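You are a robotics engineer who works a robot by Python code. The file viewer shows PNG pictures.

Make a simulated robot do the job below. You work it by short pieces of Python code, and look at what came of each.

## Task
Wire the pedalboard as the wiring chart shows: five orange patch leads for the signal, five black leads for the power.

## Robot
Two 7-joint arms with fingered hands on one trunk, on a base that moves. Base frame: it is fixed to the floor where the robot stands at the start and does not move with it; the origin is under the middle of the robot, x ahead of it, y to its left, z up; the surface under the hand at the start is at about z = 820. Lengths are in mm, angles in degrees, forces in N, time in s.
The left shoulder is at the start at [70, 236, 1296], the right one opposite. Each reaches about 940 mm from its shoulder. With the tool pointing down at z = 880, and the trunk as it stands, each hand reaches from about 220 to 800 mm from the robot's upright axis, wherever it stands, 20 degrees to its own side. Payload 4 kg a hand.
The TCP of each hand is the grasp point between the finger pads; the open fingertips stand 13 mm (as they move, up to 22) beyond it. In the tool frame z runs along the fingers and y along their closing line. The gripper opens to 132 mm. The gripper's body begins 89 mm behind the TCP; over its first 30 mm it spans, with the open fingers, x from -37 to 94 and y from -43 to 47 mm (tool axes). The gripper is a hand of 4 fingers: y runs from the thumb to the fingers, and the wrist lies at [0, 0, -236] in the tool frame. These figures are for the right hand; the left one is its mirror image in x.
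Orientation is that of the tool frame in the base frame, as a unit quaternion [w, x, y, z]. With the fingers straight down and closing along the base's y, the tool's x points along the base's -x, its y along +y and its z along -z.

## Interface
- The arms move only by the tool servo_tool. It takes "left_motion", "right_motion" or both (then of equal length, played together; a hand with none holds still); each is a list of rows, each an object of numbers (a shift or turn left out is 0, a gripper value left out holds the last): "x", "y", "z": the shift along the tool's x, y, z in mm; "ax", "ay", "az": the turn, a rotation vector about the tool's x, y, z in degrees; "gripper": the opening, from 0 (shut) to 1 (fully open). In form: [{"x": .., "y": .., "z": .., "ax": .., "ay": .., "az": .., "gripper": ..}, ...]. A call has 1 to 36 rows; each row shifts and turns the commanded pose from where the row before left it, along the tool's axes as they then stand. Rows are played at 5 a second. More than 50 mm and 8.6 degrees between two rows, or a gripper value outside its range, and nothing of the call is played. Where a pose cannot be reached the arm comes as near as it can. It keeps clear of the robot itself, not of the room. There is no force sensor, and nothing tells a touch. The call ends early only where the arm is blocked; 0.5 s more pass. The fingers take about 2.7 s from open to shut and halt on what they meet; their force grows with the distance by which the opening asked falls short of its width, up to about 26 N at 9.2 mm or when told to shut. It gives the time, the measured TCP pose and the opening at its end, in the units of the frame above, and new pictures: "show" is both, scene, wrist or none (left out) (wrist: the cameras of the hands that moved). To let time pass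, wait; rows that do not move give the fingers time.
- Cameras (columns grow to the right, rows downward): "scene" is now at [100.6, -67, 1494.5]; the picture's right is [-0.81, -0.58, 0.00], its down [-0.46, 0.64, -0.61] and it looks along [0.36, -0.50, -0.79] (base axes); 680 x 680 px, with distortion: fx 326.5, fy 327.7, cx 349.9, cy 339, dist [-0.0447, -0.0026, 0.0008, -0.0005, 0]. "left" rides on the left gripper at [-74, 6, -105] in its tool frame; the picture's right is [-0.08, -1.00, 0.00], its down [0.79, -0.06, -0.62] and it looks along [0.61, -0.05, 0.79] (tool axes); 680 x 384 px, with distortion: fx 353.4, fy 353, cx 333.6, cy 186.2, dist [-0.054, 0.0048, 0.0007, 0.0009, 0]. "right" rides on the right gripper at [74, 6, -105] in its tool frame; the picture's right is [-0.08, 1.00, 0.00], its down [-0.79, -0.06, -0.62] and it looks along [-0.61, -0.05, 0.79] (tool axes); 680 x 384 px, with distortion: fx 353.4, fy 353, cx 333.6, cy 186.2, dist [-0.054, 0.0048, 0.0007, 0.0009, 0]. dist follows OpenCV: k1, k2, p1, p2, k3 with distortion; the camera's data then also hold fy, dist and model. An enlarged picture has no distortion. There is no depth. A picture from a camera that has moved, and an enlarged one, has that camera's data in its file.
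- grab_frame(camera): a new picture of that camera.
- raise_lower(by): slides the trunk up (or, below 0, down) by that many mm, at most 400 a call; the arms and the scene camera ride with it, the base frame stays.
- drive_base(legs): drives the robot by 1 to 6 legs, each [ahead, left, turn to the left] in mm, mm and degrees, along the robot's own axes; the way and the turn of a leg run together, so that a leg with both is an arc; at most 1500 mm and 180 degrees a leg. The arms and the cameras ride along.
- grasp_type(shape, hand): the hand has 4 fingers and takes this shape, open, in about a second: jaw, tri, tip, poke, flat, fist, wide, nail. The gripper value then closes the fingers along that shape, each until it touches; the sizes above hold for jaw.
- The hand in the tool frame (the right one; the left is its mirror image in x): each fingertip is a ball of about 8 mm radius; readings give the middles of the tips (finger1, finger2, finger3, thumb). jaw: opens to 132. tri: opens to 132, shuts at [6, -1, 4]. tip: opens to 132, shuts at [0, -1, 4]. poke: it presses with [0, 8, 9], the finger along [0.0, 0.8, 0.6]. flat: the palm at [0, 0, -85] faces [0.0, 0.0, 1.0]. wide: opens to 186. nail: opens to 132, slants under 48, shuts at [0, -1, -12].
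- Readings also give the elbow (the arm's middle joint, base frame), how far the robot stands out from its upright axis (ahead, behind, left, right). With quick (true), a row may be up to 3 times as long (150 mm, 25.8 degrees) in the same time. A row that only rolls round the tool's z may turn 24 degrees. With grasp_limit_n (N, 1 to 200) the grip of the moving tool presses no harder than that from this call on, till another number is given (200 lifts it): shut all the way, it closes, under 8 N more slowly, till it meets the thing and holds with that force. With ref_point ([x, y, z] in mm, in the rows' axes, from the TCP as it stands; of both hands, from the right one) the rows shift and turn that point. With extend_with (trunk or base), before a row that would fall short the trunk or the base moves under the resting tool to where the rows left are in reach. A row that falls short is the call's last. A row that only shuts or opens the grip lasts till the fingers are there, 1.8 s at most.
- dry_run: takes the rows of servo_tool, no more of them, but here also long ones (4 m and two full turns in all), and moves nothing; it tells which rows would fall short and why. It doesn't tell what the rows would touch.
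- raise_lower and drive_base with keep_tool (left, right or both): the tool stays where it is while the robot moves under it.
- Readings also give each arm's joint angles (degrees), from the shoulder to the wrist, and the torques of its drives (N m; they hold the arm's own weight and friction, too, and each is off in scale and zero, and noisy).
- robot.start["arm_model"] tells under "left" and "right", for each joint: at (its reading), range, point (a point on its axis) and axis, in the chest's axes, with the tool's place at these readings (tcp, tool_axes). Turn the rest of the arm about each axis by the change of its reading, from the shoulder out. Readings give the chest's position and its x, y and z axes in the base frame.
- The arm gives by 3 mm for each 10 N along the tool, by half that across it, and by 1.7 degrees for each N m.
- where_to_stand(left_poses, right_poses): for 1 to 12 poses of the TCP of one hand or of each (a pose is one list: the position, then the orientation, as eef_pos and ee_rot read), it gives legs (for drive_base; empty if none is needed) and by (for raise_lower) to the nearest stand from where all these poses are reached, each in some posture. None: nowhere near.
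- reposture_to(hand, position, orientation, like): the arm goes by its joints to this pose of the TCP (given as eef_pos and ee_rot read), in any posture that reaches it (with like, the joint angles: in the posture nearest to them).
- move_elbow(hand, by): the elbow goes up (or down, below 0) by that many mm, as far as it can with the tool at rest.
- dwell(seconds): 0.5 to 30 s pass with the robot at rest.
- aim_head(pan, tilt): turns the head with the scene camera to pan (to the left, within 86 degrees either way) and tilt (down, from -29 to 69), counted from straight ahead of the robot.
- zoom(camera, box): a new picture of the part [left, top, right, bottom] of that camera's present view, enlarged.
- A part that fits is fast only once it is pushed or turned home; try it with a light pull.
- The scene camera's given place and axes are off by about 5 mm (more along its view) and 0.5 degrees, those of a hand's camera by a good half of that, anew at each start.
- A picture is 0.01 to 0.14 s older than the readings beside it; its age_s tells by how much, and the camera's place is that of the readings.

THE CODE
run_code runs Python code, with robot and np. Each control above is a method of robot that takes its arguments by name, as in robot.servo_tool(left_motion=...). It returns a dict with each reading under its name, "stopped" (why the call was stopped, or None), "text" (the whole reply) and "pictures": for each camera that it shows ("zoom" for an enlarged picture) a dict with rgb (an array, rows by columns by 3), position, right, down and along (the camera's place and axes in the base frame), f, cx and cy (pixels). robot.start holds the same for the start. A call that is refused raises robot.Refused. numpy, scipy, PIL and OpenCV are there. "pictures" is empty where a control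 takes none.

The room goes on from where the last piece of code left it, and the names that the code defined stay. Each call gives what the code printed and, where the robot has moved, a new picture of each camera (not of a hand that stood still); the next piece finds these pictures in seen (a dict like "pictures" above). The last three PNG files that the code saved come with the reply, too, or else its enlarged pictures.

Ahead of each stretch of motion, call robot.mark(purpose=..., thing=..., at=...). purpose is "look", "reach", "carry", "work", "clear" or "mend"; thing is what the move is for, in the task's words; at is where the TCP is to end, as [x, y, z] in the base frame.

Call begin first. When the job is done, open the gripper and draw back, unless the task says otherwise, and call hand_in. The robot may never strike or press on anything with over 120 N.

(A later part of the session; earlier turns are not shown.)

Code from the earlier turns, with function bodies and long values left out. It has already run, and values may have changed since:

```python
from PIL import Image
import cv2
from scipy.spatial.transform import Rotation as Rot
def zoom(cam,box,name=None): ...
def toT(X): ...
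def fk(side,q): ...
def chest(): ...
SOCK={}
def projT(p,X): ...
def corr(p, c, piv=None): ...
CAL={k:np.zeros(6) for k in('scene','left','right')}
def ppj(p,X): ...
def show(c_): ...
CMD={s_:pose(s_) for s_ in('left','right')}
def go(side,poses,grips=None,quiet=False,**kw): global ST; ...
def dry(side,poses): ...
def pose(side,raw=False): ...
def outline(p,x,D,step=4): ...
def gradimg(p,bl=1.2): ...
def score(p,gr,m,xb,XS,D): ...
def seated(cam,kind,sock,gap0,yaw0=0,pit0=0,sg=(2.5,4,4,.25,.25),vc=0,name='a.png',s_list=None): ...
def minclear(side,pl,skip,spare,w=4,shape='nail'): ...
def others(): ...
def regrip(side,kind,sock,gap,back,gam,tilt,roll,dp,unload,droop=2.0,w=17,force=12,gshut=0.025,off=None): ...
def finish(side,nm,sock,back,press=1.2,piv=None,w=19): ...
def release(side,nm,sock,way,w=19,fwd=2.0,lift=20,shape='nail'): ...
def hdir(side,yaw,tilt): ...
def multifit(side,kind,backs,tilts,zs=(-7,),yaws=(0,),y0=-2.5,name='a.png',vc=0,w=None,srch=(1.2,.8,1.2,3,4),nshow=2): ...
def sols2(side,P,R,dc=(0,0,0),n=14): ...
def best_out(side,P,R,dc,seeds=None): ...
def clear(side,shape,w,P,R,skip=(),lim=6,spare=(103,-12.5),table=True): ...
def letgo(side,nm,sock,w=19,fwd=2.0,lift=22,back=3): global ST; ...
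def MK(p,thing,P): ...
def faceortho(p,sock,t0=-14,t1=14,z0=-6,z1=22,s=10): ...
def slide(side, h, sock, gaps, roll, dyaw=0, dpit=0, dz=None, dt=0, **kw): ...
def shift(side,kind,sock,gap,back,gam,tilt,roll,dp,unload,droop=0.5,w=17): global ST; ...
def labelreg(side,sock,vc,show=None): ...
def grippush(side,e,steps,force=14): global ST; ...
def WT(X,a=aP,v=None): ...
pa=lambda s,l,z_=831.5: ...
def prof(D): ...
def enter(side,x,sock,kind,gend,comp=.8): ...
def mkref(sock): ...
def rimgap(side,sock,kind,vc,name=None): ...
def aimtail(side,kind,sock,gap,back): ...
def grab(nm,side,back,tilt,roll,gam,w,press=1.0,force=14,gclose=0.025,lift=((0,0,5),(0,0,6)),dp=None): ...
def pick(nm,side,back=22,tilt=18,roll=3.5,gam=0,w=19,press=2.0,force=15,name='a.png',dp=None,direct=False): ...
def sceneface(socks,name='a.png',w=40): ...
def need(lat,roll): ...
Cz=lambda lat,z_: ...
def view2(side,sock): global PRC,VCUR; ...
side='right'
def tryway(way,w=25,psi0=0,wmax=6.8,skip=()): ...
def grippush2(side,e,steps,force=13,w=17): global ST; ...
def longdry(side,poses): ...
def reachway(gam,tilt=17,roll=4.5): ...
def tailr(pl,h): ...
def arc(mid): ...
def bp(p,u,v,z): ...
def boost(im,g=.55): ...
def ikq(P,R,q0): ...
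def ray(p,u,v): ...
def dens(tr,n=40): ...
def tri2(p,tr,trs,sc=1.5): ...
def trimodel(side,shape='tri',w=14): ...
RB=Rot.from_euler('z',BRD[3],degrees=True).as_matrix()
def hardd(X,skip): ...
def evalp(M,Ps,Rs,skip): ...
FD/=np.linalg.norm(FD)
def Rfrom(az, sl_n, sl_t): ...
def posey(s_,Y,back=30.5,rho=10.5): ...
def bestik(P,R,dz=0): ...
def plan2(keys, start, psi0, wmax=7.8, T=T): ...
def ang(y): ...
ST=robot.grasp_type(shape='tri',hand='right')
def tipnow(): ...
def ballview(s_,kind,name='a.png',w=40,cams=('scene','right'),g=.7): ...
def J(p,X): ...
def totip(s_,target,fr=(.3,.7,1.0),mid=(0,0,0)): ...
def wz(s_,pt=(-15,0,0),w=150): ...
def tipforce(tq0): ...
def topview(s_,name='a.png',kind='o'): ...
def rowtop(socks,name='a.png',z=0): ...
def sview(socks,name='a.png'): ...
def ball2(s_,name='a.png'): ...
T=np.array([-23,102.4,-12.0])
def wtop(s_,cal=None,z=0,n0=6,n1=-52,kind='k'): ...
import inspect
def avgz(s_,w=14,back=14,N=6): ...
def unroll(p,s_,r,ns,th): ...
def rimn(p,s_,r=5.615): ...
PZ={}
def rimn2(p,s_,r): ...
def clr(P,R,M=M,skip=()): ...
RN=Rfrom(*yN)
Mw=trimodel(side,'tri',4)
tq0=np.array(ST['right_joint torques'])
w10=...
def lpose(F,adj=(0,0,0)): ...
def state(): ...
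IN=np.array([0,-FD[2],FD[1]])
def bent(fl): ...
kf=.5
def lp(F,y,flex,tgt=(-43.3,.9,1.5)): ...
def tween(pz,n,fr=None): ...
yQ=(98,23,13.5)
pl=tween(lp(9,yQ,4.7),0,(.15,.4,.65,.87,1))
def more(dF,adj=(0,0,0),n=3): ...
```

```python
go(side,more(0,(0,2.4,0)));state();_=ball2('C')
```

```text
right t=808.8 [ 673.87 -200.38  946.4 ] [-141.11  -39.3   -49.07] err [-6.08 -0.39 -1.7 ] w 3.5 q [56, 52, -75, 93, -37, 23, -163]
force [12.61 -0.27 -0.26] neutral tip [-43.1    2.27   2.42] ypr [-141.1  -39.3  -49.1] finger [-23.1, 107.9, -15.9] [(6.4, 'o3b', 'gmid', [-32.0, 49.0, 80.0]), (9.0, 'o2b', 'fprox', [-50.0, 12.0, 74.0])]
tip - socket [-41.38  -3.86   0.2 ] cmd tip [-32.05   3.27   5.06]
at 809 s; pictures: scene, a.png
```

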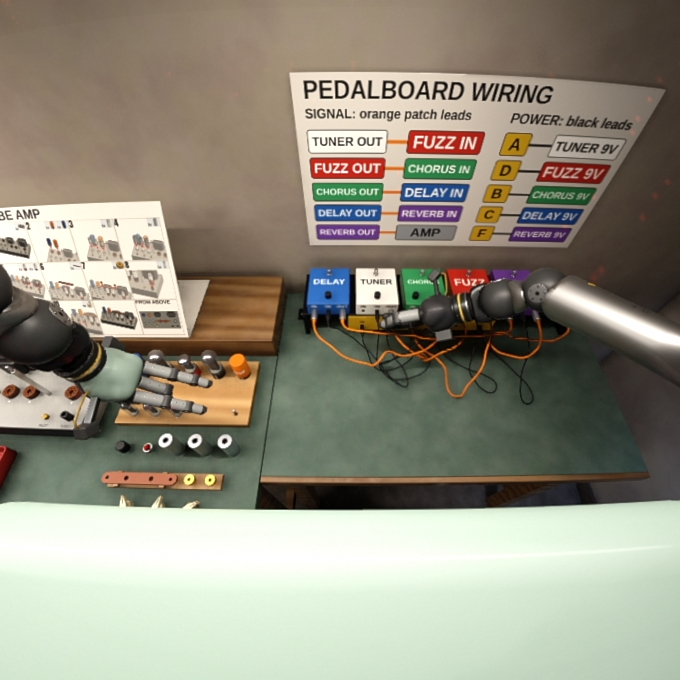

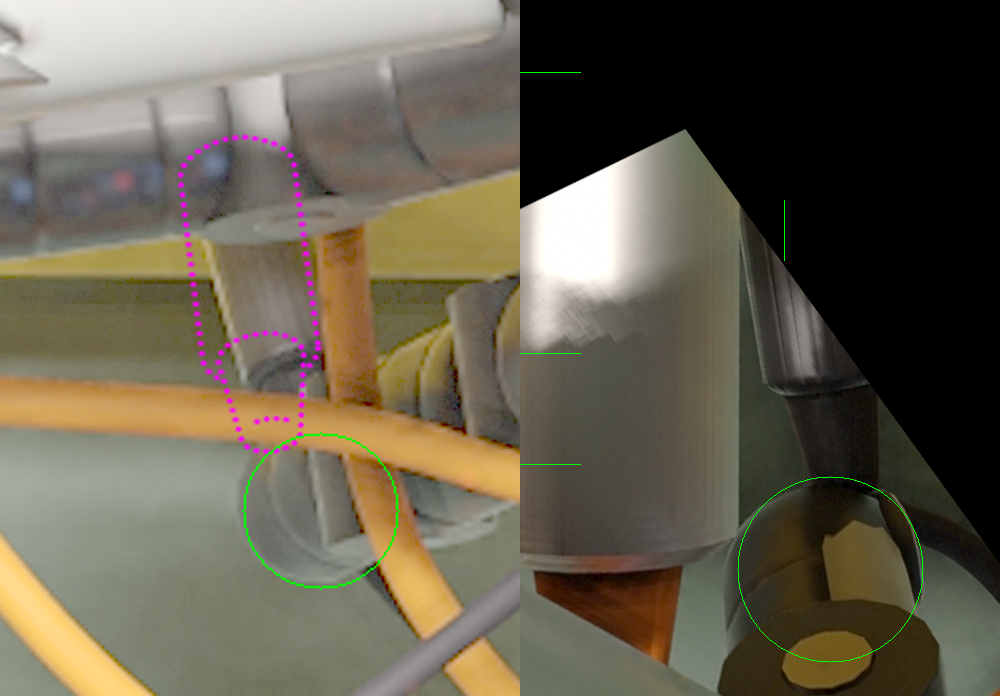

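```python
pw_=corr(robot.grab_frame(camera=side)['pictures'][side],CAL[side]);P_,R_=pose(side);oc=R_.T@(toT(pw_['position'])-P_);print('cam rel socket',toT(pw_['position'])-SOCK['C'],oc)
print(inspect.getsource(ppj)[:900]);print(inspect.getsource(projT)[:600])
def rimpx(y,tip=(-42,.5,2.)):
    R1=Rfrom(*y);P1=SOCK['C']+np.array(tip)-R1@T;X=SOCK['C']+np.array([[0,5.6,0],[0,-5.6,0],[-23.5,0,0]]);Xt=(X-P1)@R1
    u=projT(pw_,P_+Xt@R_.T);o=P1+R1@oc-SOCK['C']
    # where the line of sight to the rim passes the CHORUS IN plug (t=3, z=58, r=7)
    a=np.array([o[1],o[2]]);b=np.array([0,0.]);nn=np.array([a[1],-a[0]])/np.linalg.norm(a);dist=np.array([3,58.])@nn
    hd,sd=evalp(Mw,P1[None],R1[None],('k1b',));return u.round(0).tolist(),o.round(0),round(dist,1),hd.round(1),sd.round(1)
for y in [(98,23,13.5),(98,23,17),(98,23,20),(94,23,17),(90,23,17),(90,24,14),(86,24,14),(94,25,17),(102,21,20),(94,21,14)]:print(y,*rimpx(y))
```

```text
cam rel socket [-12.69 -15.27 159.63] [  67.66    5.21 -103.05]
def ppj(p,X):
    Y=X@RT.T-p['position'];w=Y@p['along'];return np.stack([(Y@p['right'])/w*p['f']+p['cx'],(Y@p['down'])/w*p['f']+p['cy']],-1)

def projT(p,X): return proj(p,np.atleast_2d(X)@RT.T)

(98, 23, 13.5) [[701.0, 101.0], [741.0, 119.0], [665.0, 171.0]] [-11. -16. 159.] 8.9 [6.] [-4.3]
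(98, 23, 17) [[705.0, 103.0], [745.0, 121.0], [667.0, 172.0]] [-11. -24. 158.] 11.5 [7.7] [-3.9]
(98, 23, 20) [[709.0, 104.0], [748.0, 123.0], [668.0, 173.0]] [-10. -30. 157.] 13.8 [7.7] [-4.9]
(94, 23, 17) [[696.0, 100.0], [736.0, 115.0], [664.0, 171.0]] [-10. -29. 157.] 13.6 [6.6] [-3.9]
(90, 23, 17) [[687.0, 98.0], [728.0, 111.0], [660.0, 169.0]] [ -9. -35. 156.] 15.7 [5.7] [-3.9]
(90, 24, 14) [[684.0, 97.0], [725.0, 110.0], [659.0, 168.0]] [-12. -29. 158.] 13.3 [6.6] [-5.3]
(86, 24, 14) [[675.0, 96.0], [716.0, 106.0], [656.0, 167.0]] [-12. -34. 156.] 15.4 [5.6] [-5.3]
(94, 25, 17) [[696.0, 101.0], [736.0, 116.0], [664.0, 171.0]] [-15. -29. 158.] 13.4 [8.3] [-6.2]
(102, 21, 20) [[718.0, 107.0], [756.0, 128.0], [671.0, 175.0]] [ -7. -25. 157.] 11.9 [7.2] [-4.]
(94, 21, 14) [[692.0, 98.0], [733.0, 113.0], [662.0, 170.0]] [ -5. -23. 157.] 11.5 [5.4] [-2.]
at 809 s; pictures: none, as the robot has not moved
```

```python
def wrench(tq0):
    c,Rc=chest();q=np.array(ST['right_joint angles']);pc,_,Pj,Ax=fk(side,q);B=Rc.T@(tipnow()-c)
    J=np.c_[np.cross(Ax,(B-Pj)/1000),Ax];dt=np.array(ST['right_joint torques'])-tq0;w=np.array([1/1.5,1/1.2,1/.8,1/.7,1/.25,1/.25,1/.08])
    x=np.linalg.lstsq(J*w[:,None],dt*w,rcond=None)[0];return Rc@x[:3],Rc@x[3:],dt
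print(tipforce(tq0),wrench(tq0));P_,R_=pose(side);print('IN',R_@IN,'d',R_@FD,'x',R_[:,0])
Image.fromarray(boost(np.mean([zoom(side,[520,110,680,300])['rgb'] for _ in range(3)],0),.55)).save('a.png')
Image.fromarray(boost(np.mean([zoom('scene',[385,300,445,360])['rgb'] for _ in range(3)],0),.55)).save('b.png')
Image.fromarray(boost(np.mean([zoom(side,[400,0,640,220])['rgb'] for _ in range(3)],0),.6)).save('c.png')
```

```text
(array([12.61, -0.27, -0.26]), array([-0.45,  0.35, -0.22, -0.62,  0.23,  0.1 ,  0.05])) (array([13.47, -1.15, -2.12]), array([ 0.71, -0.01, -0.  ]), array([ 5.12,  1.35,  4.48, -3.96,  3.41, -1.63, -1.31]))
IN [-0.19  0.97  0.15] d [ 0.39  0.22 -0.9 ] x [0.9  0.11 0.41]
at 809 s; pictures: a.png, b.png, c.png
```

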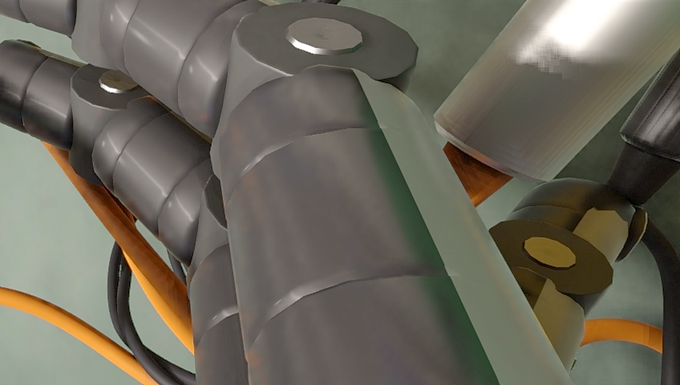

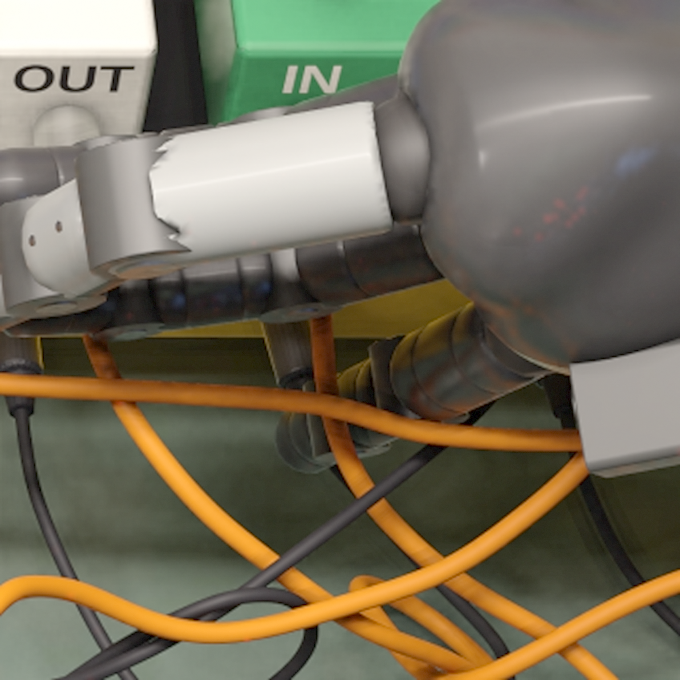

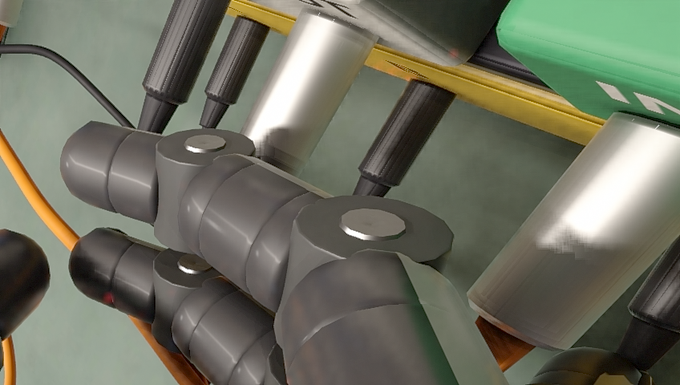

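```python
def swing(dt,deg,dF=0,dz=0,n=3):
    P0,R0=CMD[side];R1=Rot.from_rotvec(np.radians([deg,0,0])-w10*dF/10).as_matrix()@R0;B1=P0+R0@T+np.array([8.5,0,1.5])*dF/10+[0,dt,dz]
    return tween((B1-R1@T,R1),n)
pl=swing(2.8,1.5);print('base of finger moves',(pl[-1][0]+pl[-1][1]@[-23,23,-87])-(CMD[side][0]+CMD[side][1]@[-23,23,-87]))
go(side,pl);state();_=ball2('C')
```

```text
base of finger moves [ 0.    0.29 -0.68]
right t=809.9 [ 674.13 -201.24  947.23] [-140.05  -40.62  -50.13] err [-5.82 -1.93 -2.52] w 3.5 q [55, 52, -75, 93, -36, 24, -164]
force [12.93 -0.11 -0.19] neutral tip [-42.8    3.38   1.73] ypr [-140.   -40.6  -50.1] finger [-22.8, 107.9, -18.1] [(6.9, 'o3b', 'gmid', [-32.0, 49.0, 80.0]), (8.3, 'o2b', 'fprox', [-49.0, 11.0, 73.0])]
tip - socket [-41.07  -4.57   0.56] cmd tip [-32.07   6.07   5.06]
at 810 s; pictures: scene, a.png
```

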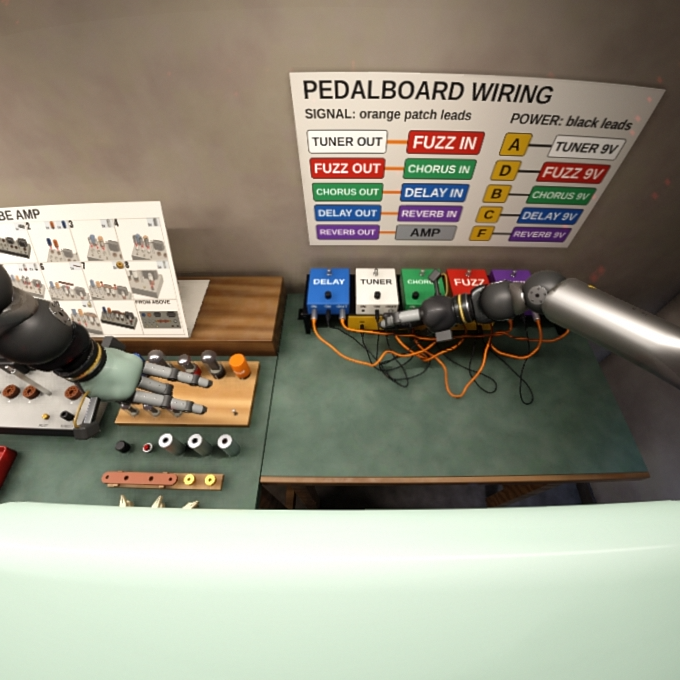

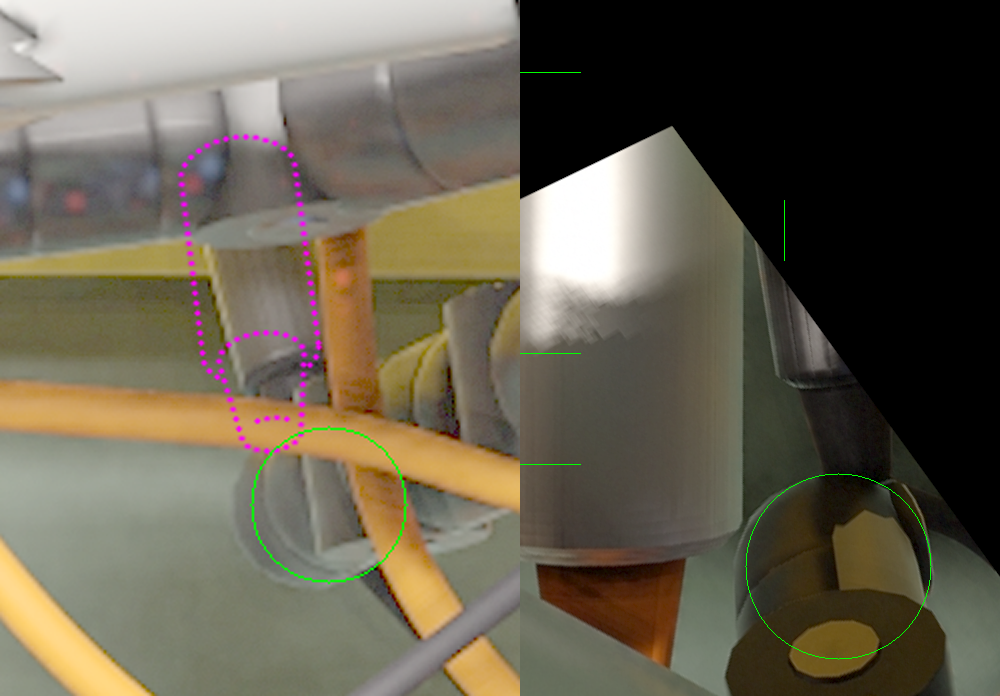

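```python
P0,R0=CMD[side];R1=Rot.from_rotvec(np.radians([1.2,0,0])).as_matrix()@Rot.from_rotvec(-np.radians(3)*(R0@FD)).as_matrix()@R0;B1=P0+R0@T+[0,2.0,1.0]
print('IN',R0@IN,R1@IN)
go(side,tween((B1-R1@T,R1),3));state();_=ball2('C')
```

```text
IN [-0.22  0.96  0.17] [-0.27  0.95  0.16]
right t=811.0 [ 670.42 -200.8   947.98] [-137.14  -41.22  -49.77] err [-5.6  -2.34 -2.36] w 3.5 q [56, 51, -76, 92, -37, 26, -166]
force [13.89  1.78  0.8 ] neutral tip [-43.08   4.72   2.69] ypr [-137.1  -41.2  -49.8] finger [-22.6, 108.4, -18.8] [(8.5, 'o3b', 'gmid', [-35.0, 50.0, 81.0]), (10.0, 'o2b', 'fprox', [-51.0, 12.0, 74.0])]
tip - socket [-40.66  -3.96   1.58] cmd tip [-32.08   8.07   6.06]
at 811 s; pictures: scene, right, a.png
```

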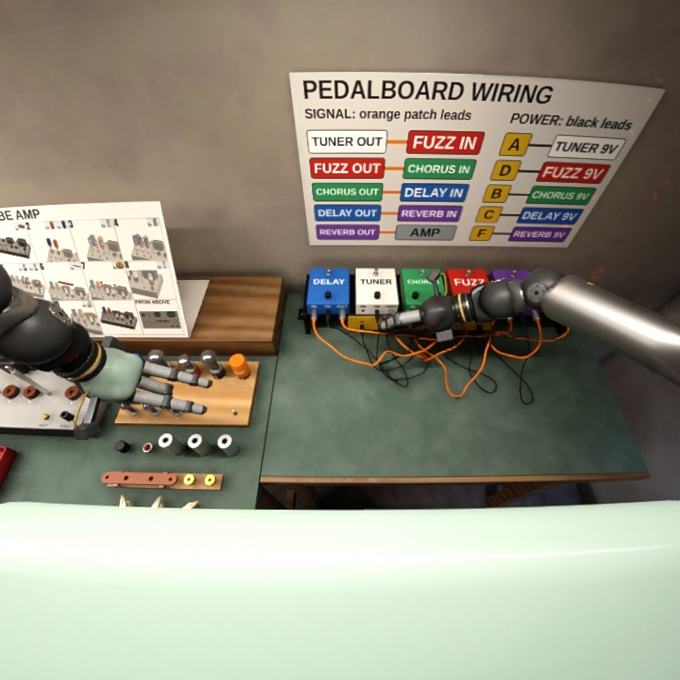

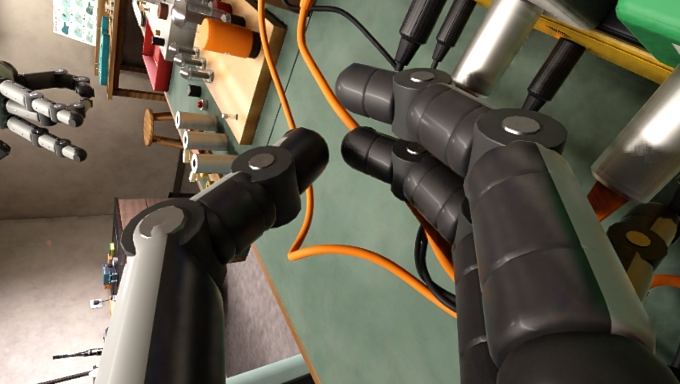

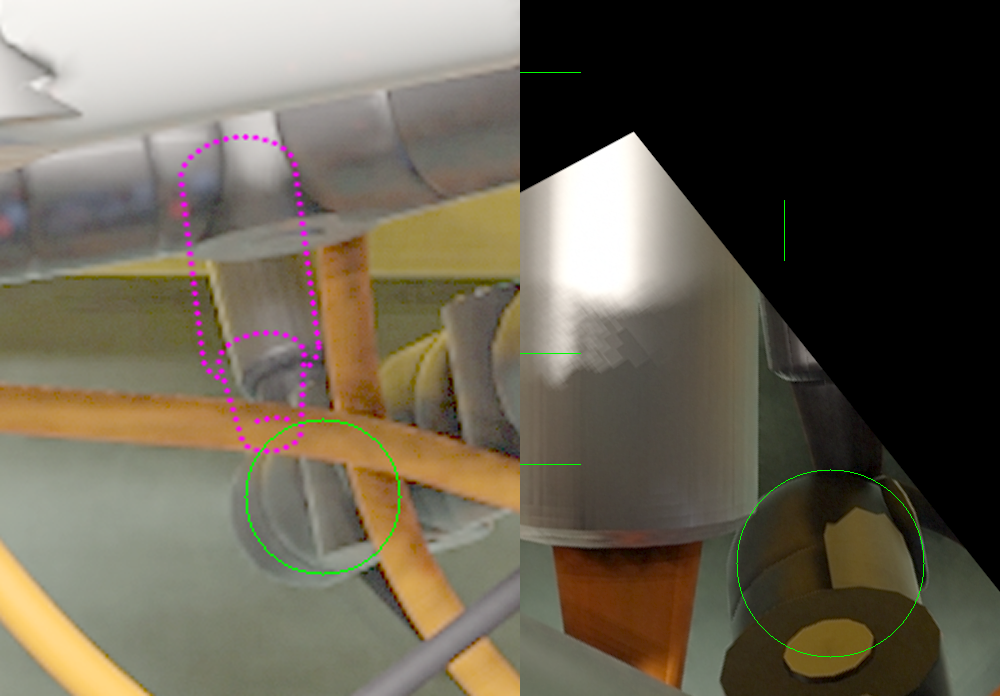

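```python
go(side,swing(2.6,1.3,dz=.4));state();_=ball2('C')
```

```text
right t=812.1 [ 670.59 -199.46  949.87] [-136.07  -42.51  -50.49] err [-5.44 -1.74 -2.24] w 3.5 q [56, 52, -76, 92, -36, 27, -166]
force [12.91  1.84  0.64] neutral tip [-42.7    7.66   3.46] ypr [-136.1  -42.5  -50.5] finger [-23.6, 108.0, -18.3] [(9.8, 'o3b', 'gmid', [-34.0, 52.0, 83.0]), (11.0, 'o2b', 'fprox', [-50.0, 14.0, 75.0])]
tip - socket [-41.29  -0.51   1.83] cmd tip [-32.1   10.67   6.46]
at 812 s; pictures: scene, a.png
```

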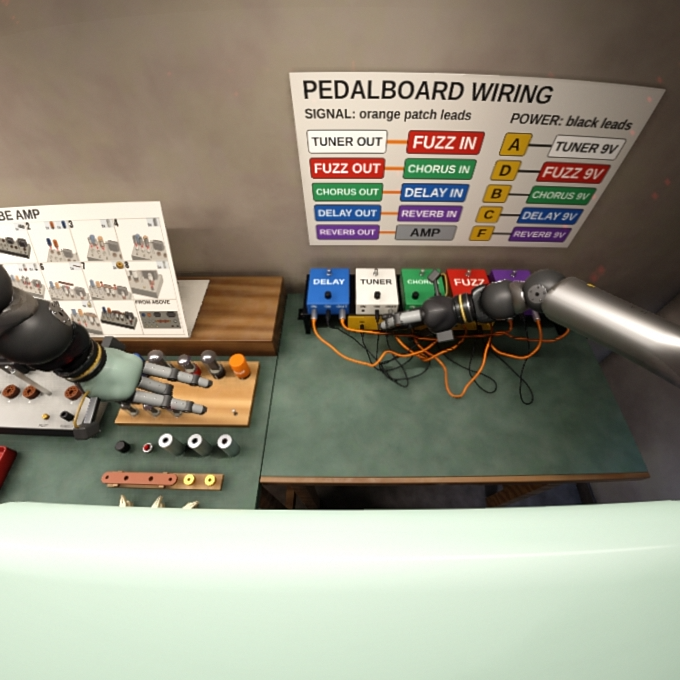

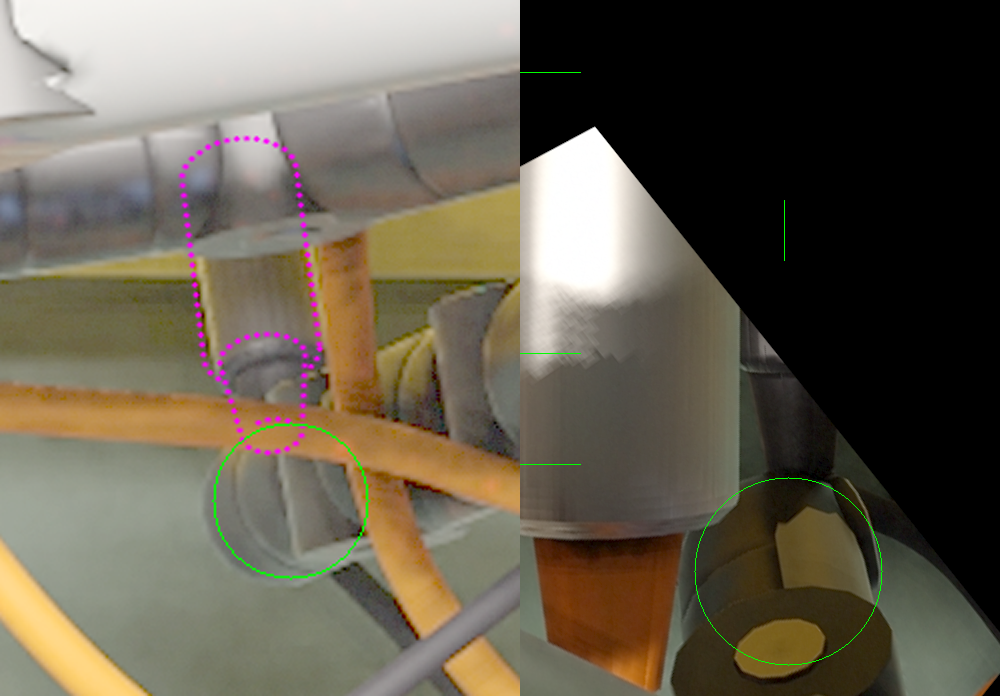

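```python
def wcmp(name='b.png'):
    ims=[]
    pw_=corr(robot.grab_frame(camera=side)['pictures'][side],CAL[side])
    for s_ in ('A','B','C'):
        u,v=projT(pw_,SOCK[s_]-[22,0,0])[0];u=min(u,680-50);v=max(v,50)
        ps=[zoom(side,[u-50,v-50,u+50,v+50]) for _ in range(3)];p=corr(ps[0],CAL[side]);p['f_rgb']=np.mean([q['rgb'] for q in ps],0)
        ns=np.arange(-12,-40,-1/24);im=unroll(p,s_,5.615,ns,np.arange(80,-80,-.6));im=(255*np.clip(im/110,0,1)**.6).astype(np.uint8).copy()
        for n_ in (-23.5,-24.5):cv2.line(im,(0,int((-12-n_)*24)),(266,int((-12-n_)*24)),(0,255,0),1)
        ims.append(im)
    Image.fromarray(np.hstack(ims)).save(name);print('cam',toT(pw_['position'])-SOCK['C'])
wcmp()
def scmp(name='c.png'):
    ims=[]
    for s_ in 'BC':
        p=avgz(s_);ns=np.arange(5,-42,-1/16);im=unroll(p,s_,5.615,ns,np.arange(-70,70,.7));im=(255*(im/im.max())**.45).astype(np.uint8).copy();ims.append(im)
    for s_ in 'CD':
        p=PZ[s_];im=unroll(p,s_,5.615,ns,np.arange(-70,70,.7));ims.append((255*(im/im.max())**.55).astype(np.uint8).copy())
    im=np.hstack(ims)
    for n_ in (-23.5,-25.5):im[int((5-n_)*16),::6]=(0,255,0)
    Image.fromarray(im).save(name)
scmp()
```

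```text
cam [-13.01 -15.2  160.12]
at 812 s; pictures: b.png, c.png
```

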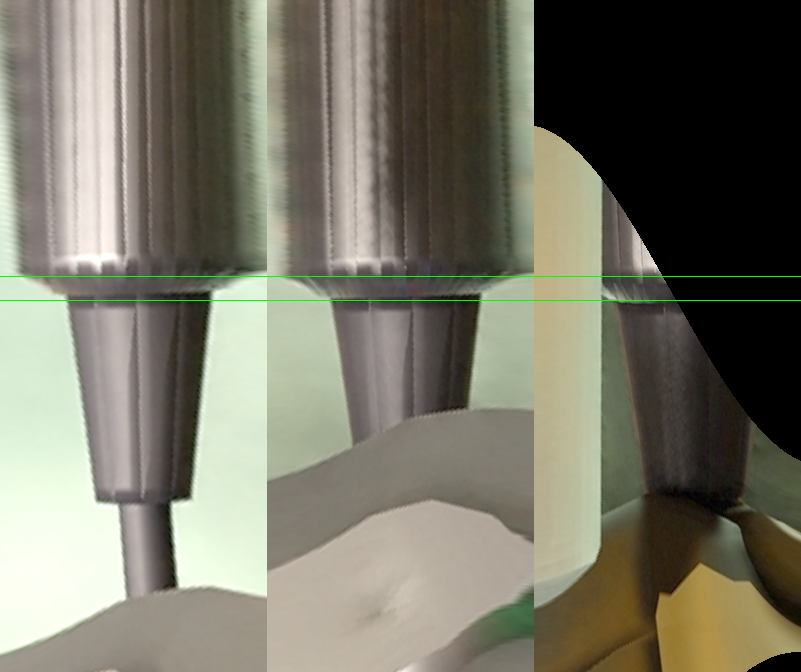

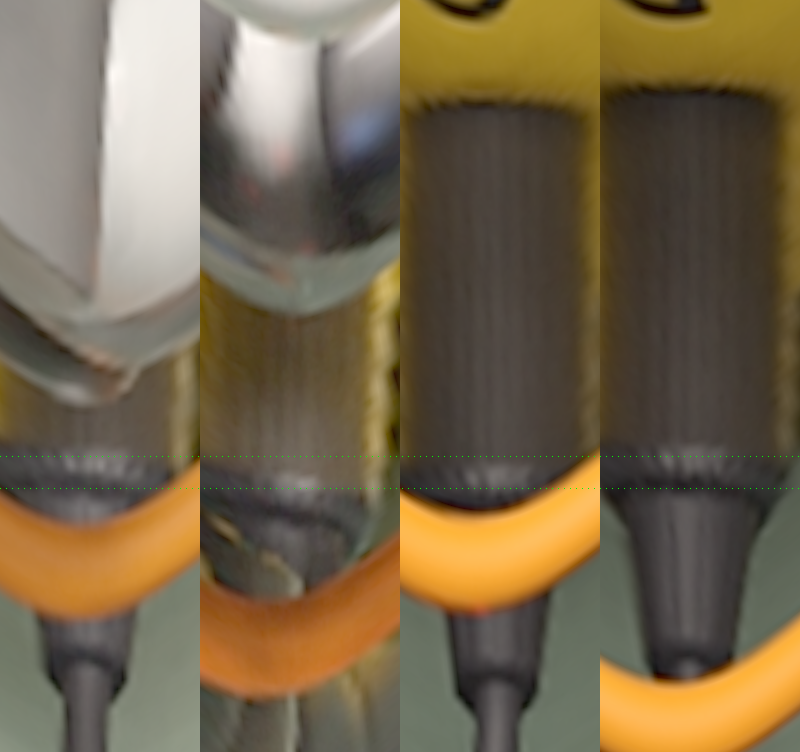

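```python
go(side,swing(0,0,dF=1.0,dz=2.0));state();_=ball2('C');wcmp();scmp()
```

```text
right t=813.4 [ 669.38 -199.34  951.24] [-135.68  -42.72  -50.73] err [-7.15 -1.57 -2.94] w 3.5 q [56, 52, -75, 91, -36, 28, -166]
force [14.82  1.75  0.6 ] neutral tip [-43.77   8.25   4.52] ypr [-135.7  -42.7  -50.7] finger [-22.9, 107.3, -16.8] [(11.4, 'o3b', 'gmid', [-35.0, 52.0, 84.0]), (12.5, 'o2b', 'fprox', [-51.0, 14.0, 76.0])]
tip - socket [-41.9    1.83   3.  ] cmd tip [-31.25  10.68   8.61]
cam [-13.79 -15.21 161.03]
at 813 s; pictures: scene, a.png, b.png, c.png
```

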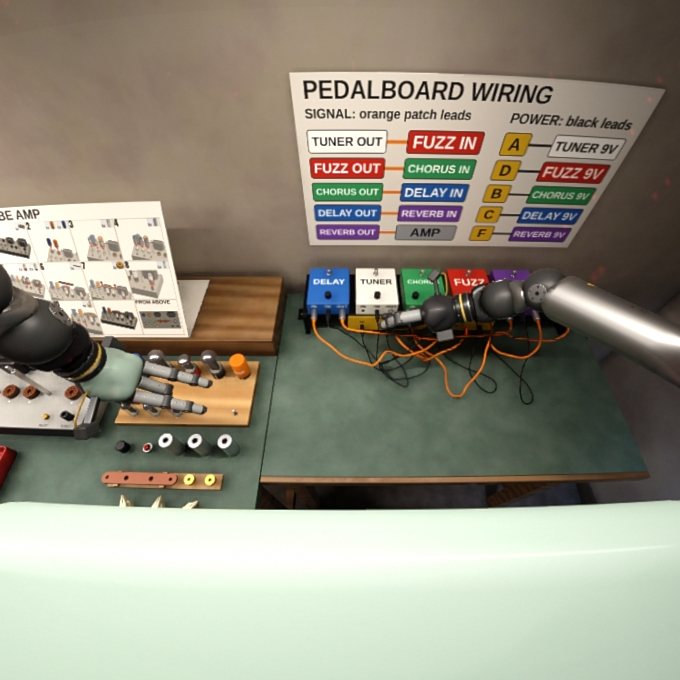

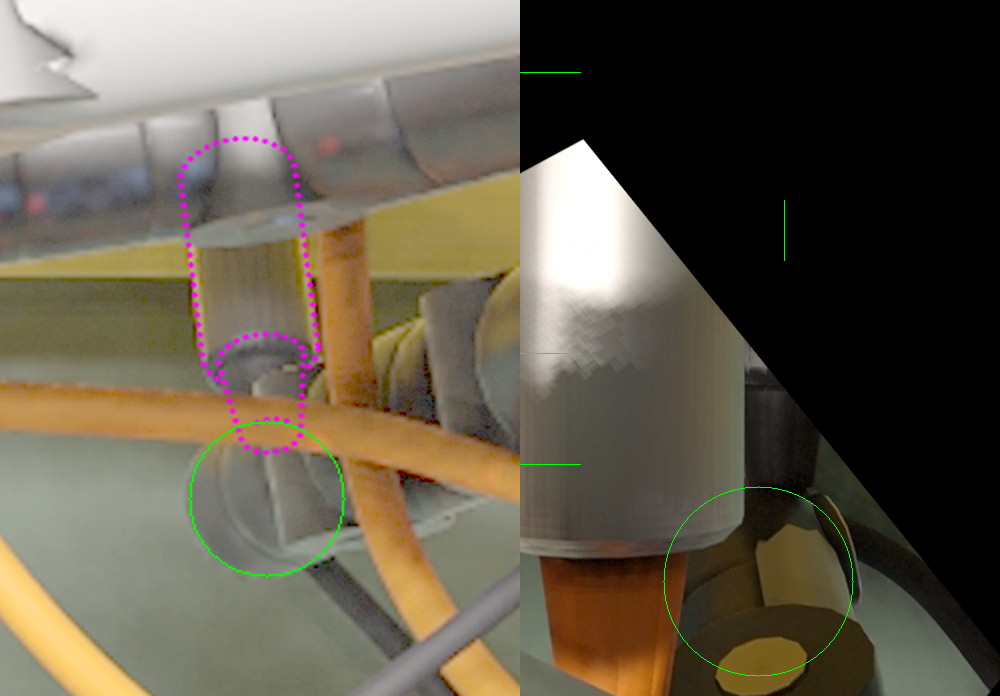

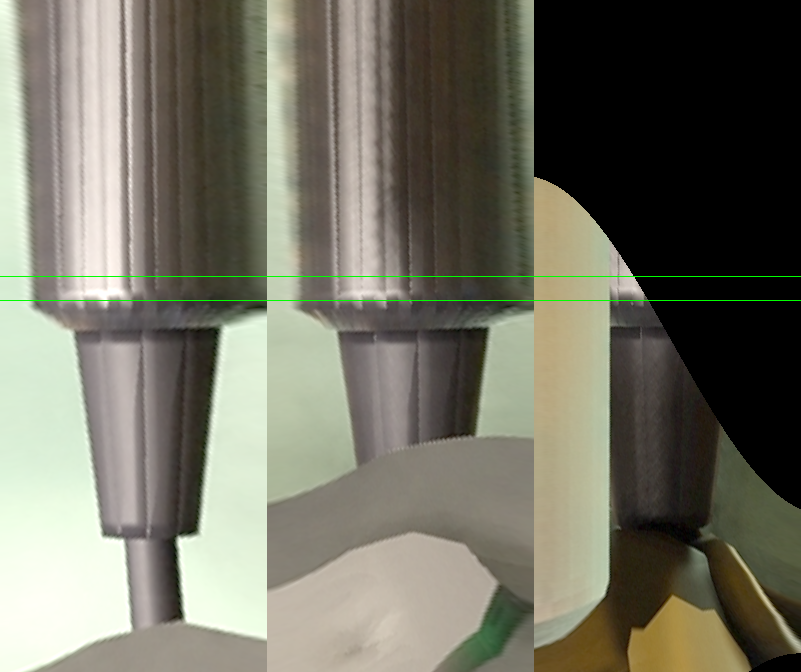

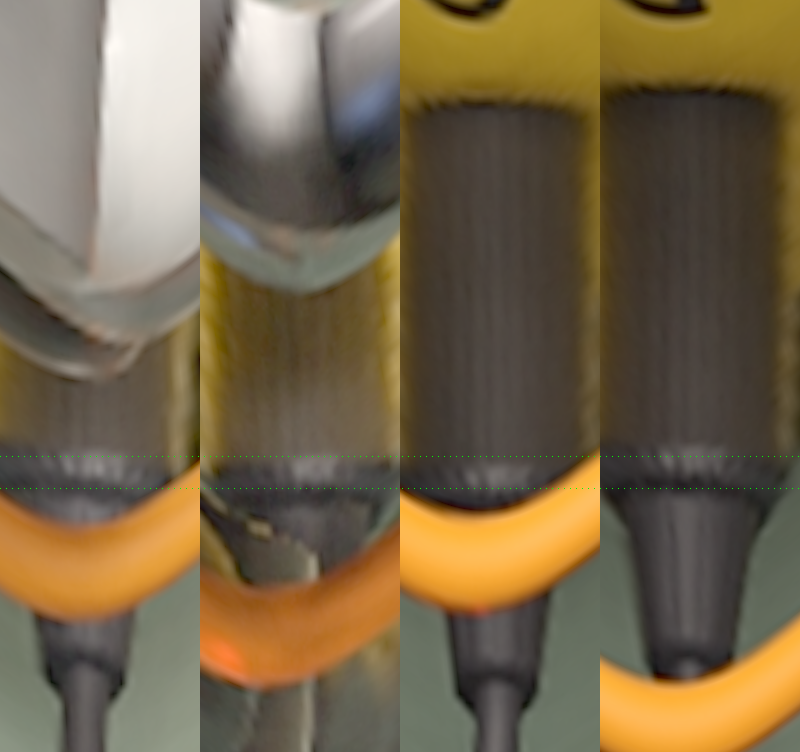

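```python
MK('clear','power plug in supply C',CMD[side][0]+np.array([-14,-3,-2.]))
go(side,swing(-1.0,-.3,dF=-5.5,dz=.3));state();_=ball2('C');wcmp()
```

```text
right t=814.5 [ 670.74 -199.58  952.04] [-135.98  -42.54  -50.69] err [-3.   -1.56 -1.71] w 3.5 q [56, 52, -75, 92, -36, 27, -165]
force [9.41 0.44 0.81] neutral tip [-42.66   7.8    5.4 ] ypr [-136.   -42.5  -50.7] finger [-22.9, 107.6, -17.8] [(11.7, 'o3b', 'gmid', [-34.0, 52.0, 85.0]), (12.2, 'o2b', 'fprox', [-50.0, 14.0, 77.0])]
tip - socket [-40.75   0.36   4.13] cmd tip [-35.92   9.65   8.08]
cam [-12.59 -15.45 161.93]
at 814 s; pictures: scene, a.png, b.png
```

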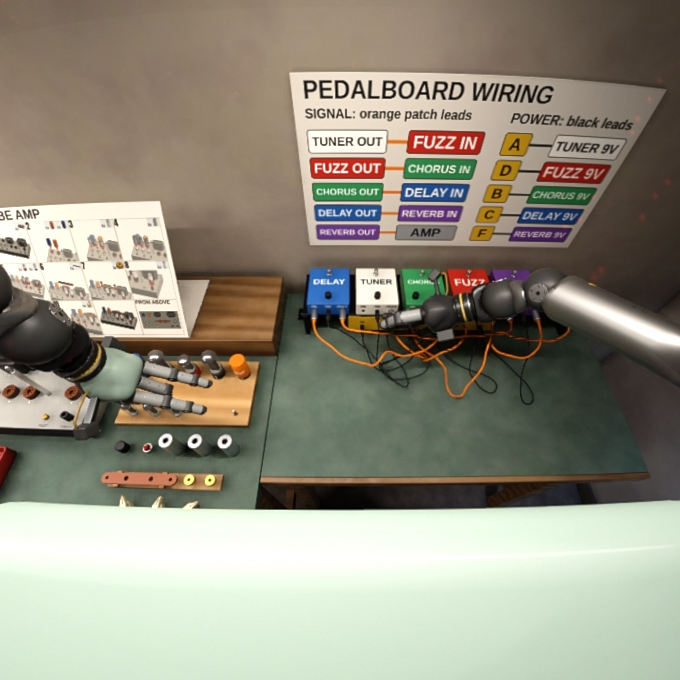

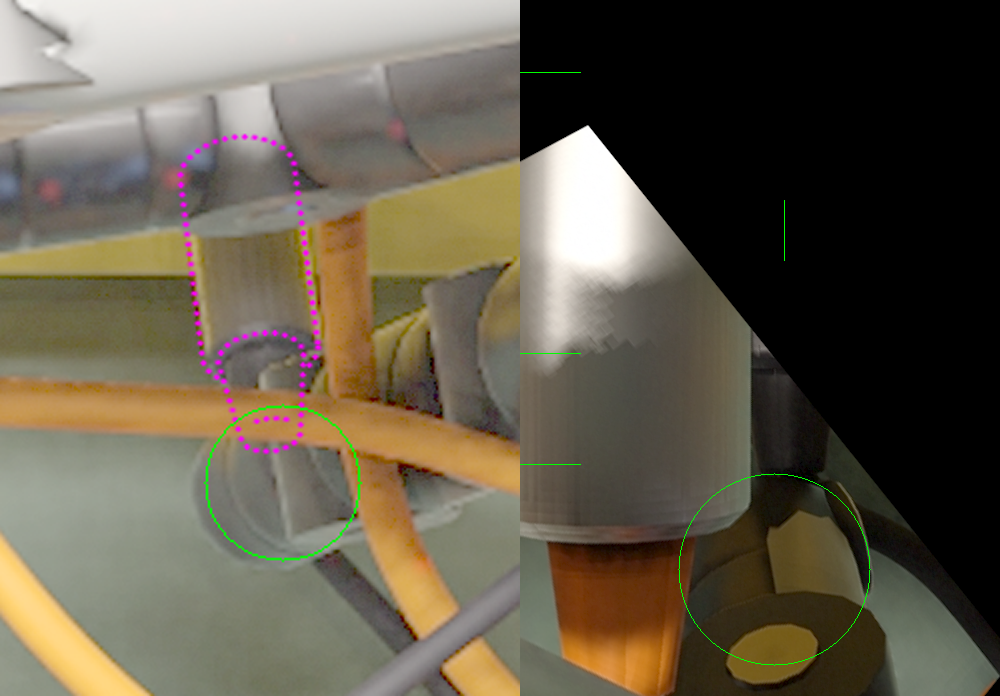

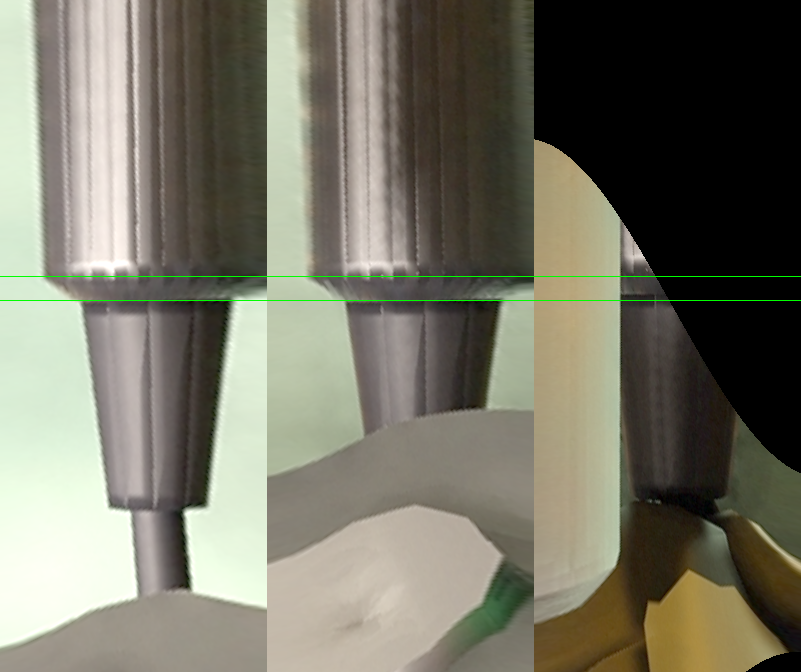

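```python
go(side,swing(-.2,0,dF=-5.0,dz=-.5));state();_=ball2('C');wcmp()
```

```text
right t=815.6 [ 668.99 -199.07  952.24] [-135.8   -42.46  -50.98] err [-2.21 -1.14 -0.6 ] w 3.5 q [56, 52, -75, 92, -37, 28, -165]
force [ 5.1  -0.14  0.47] neutral tip [-44.5    8.64   5.33] ypr [-135.8  -42.5  -51. ] finger [-21.8, 109.3, -19.1] [(12.3, 'o3b', 'gmid', [-36.0, 52.0, 85.0]), (13.4, 'o2b', 'fprox', [-52.0, 14.0, 77.0])]
tip - socket [-40.94  -0.54   3.77] cmd tip [-40.16   9.42   6.83]
cam [-13.69 -14.95 161.66]
at 816 s; pictures: scene, a.png, b.png
```

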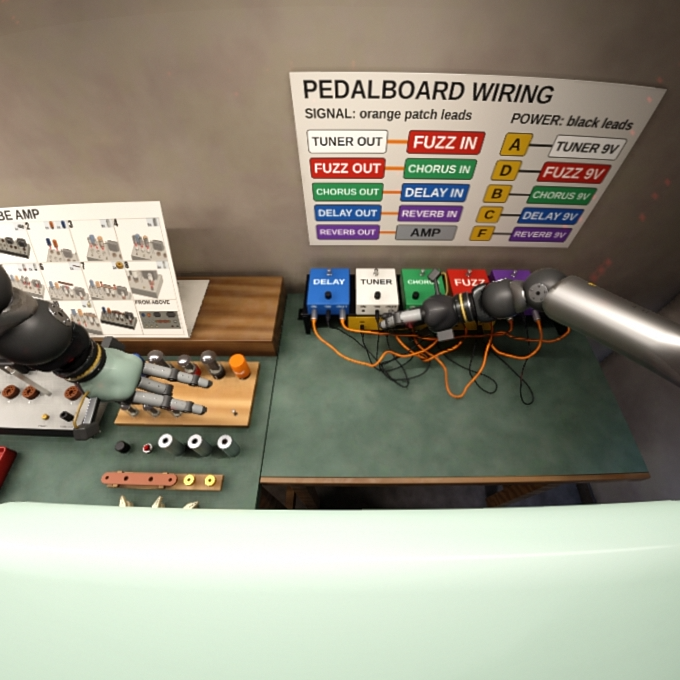

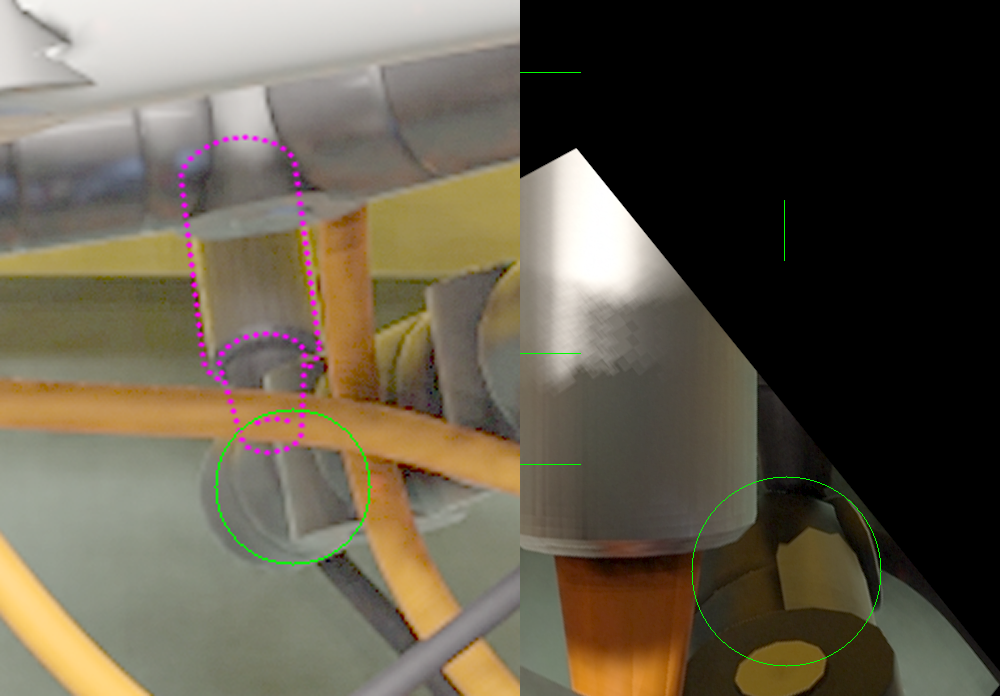

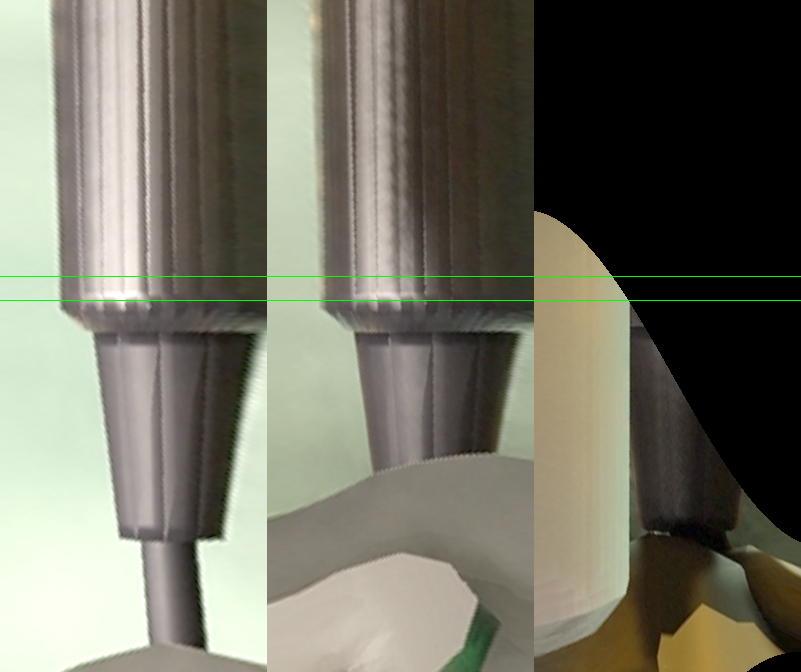

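```python
pl=swing(.3,0,dF=-5.0,dz=-.2,n=2);P1,R1=pl[-1];pl+=[(P1+[-2,0,0],R1),(P1+[-3.8,0,0],R1)]
go(side,pl);state();_=ball2('C');wcmp()
```

```text
right t=816.9 [ 664.98 -200.9   951.87] [-135.82  -42.32  -50.62] err [ 0.1  -3.54 -0.32] w 3.5 q [56, 52, -75, 93, -36, 27, -165]
force [0.35 0.85 0.18] neutral tip [-48.13   6.37   5.37] ypr [-135.8  -42.3  -50.6] finger [-21.8, 109.3, -19.1] [(14.1, 'o3b', 'gmid', [-40.0, 50.0, 85.0]), (15.2, 'o2b', 'gprox', [-35.0, 16.0, 87.0])]
tip - socket [-44.55  -2.82   3.88] cmd tip [-48.22   9.67   5.88]
cam [-17.81 -16.27 161.94]
at 817 s; pictures: scene, right, a.png, b.png
```

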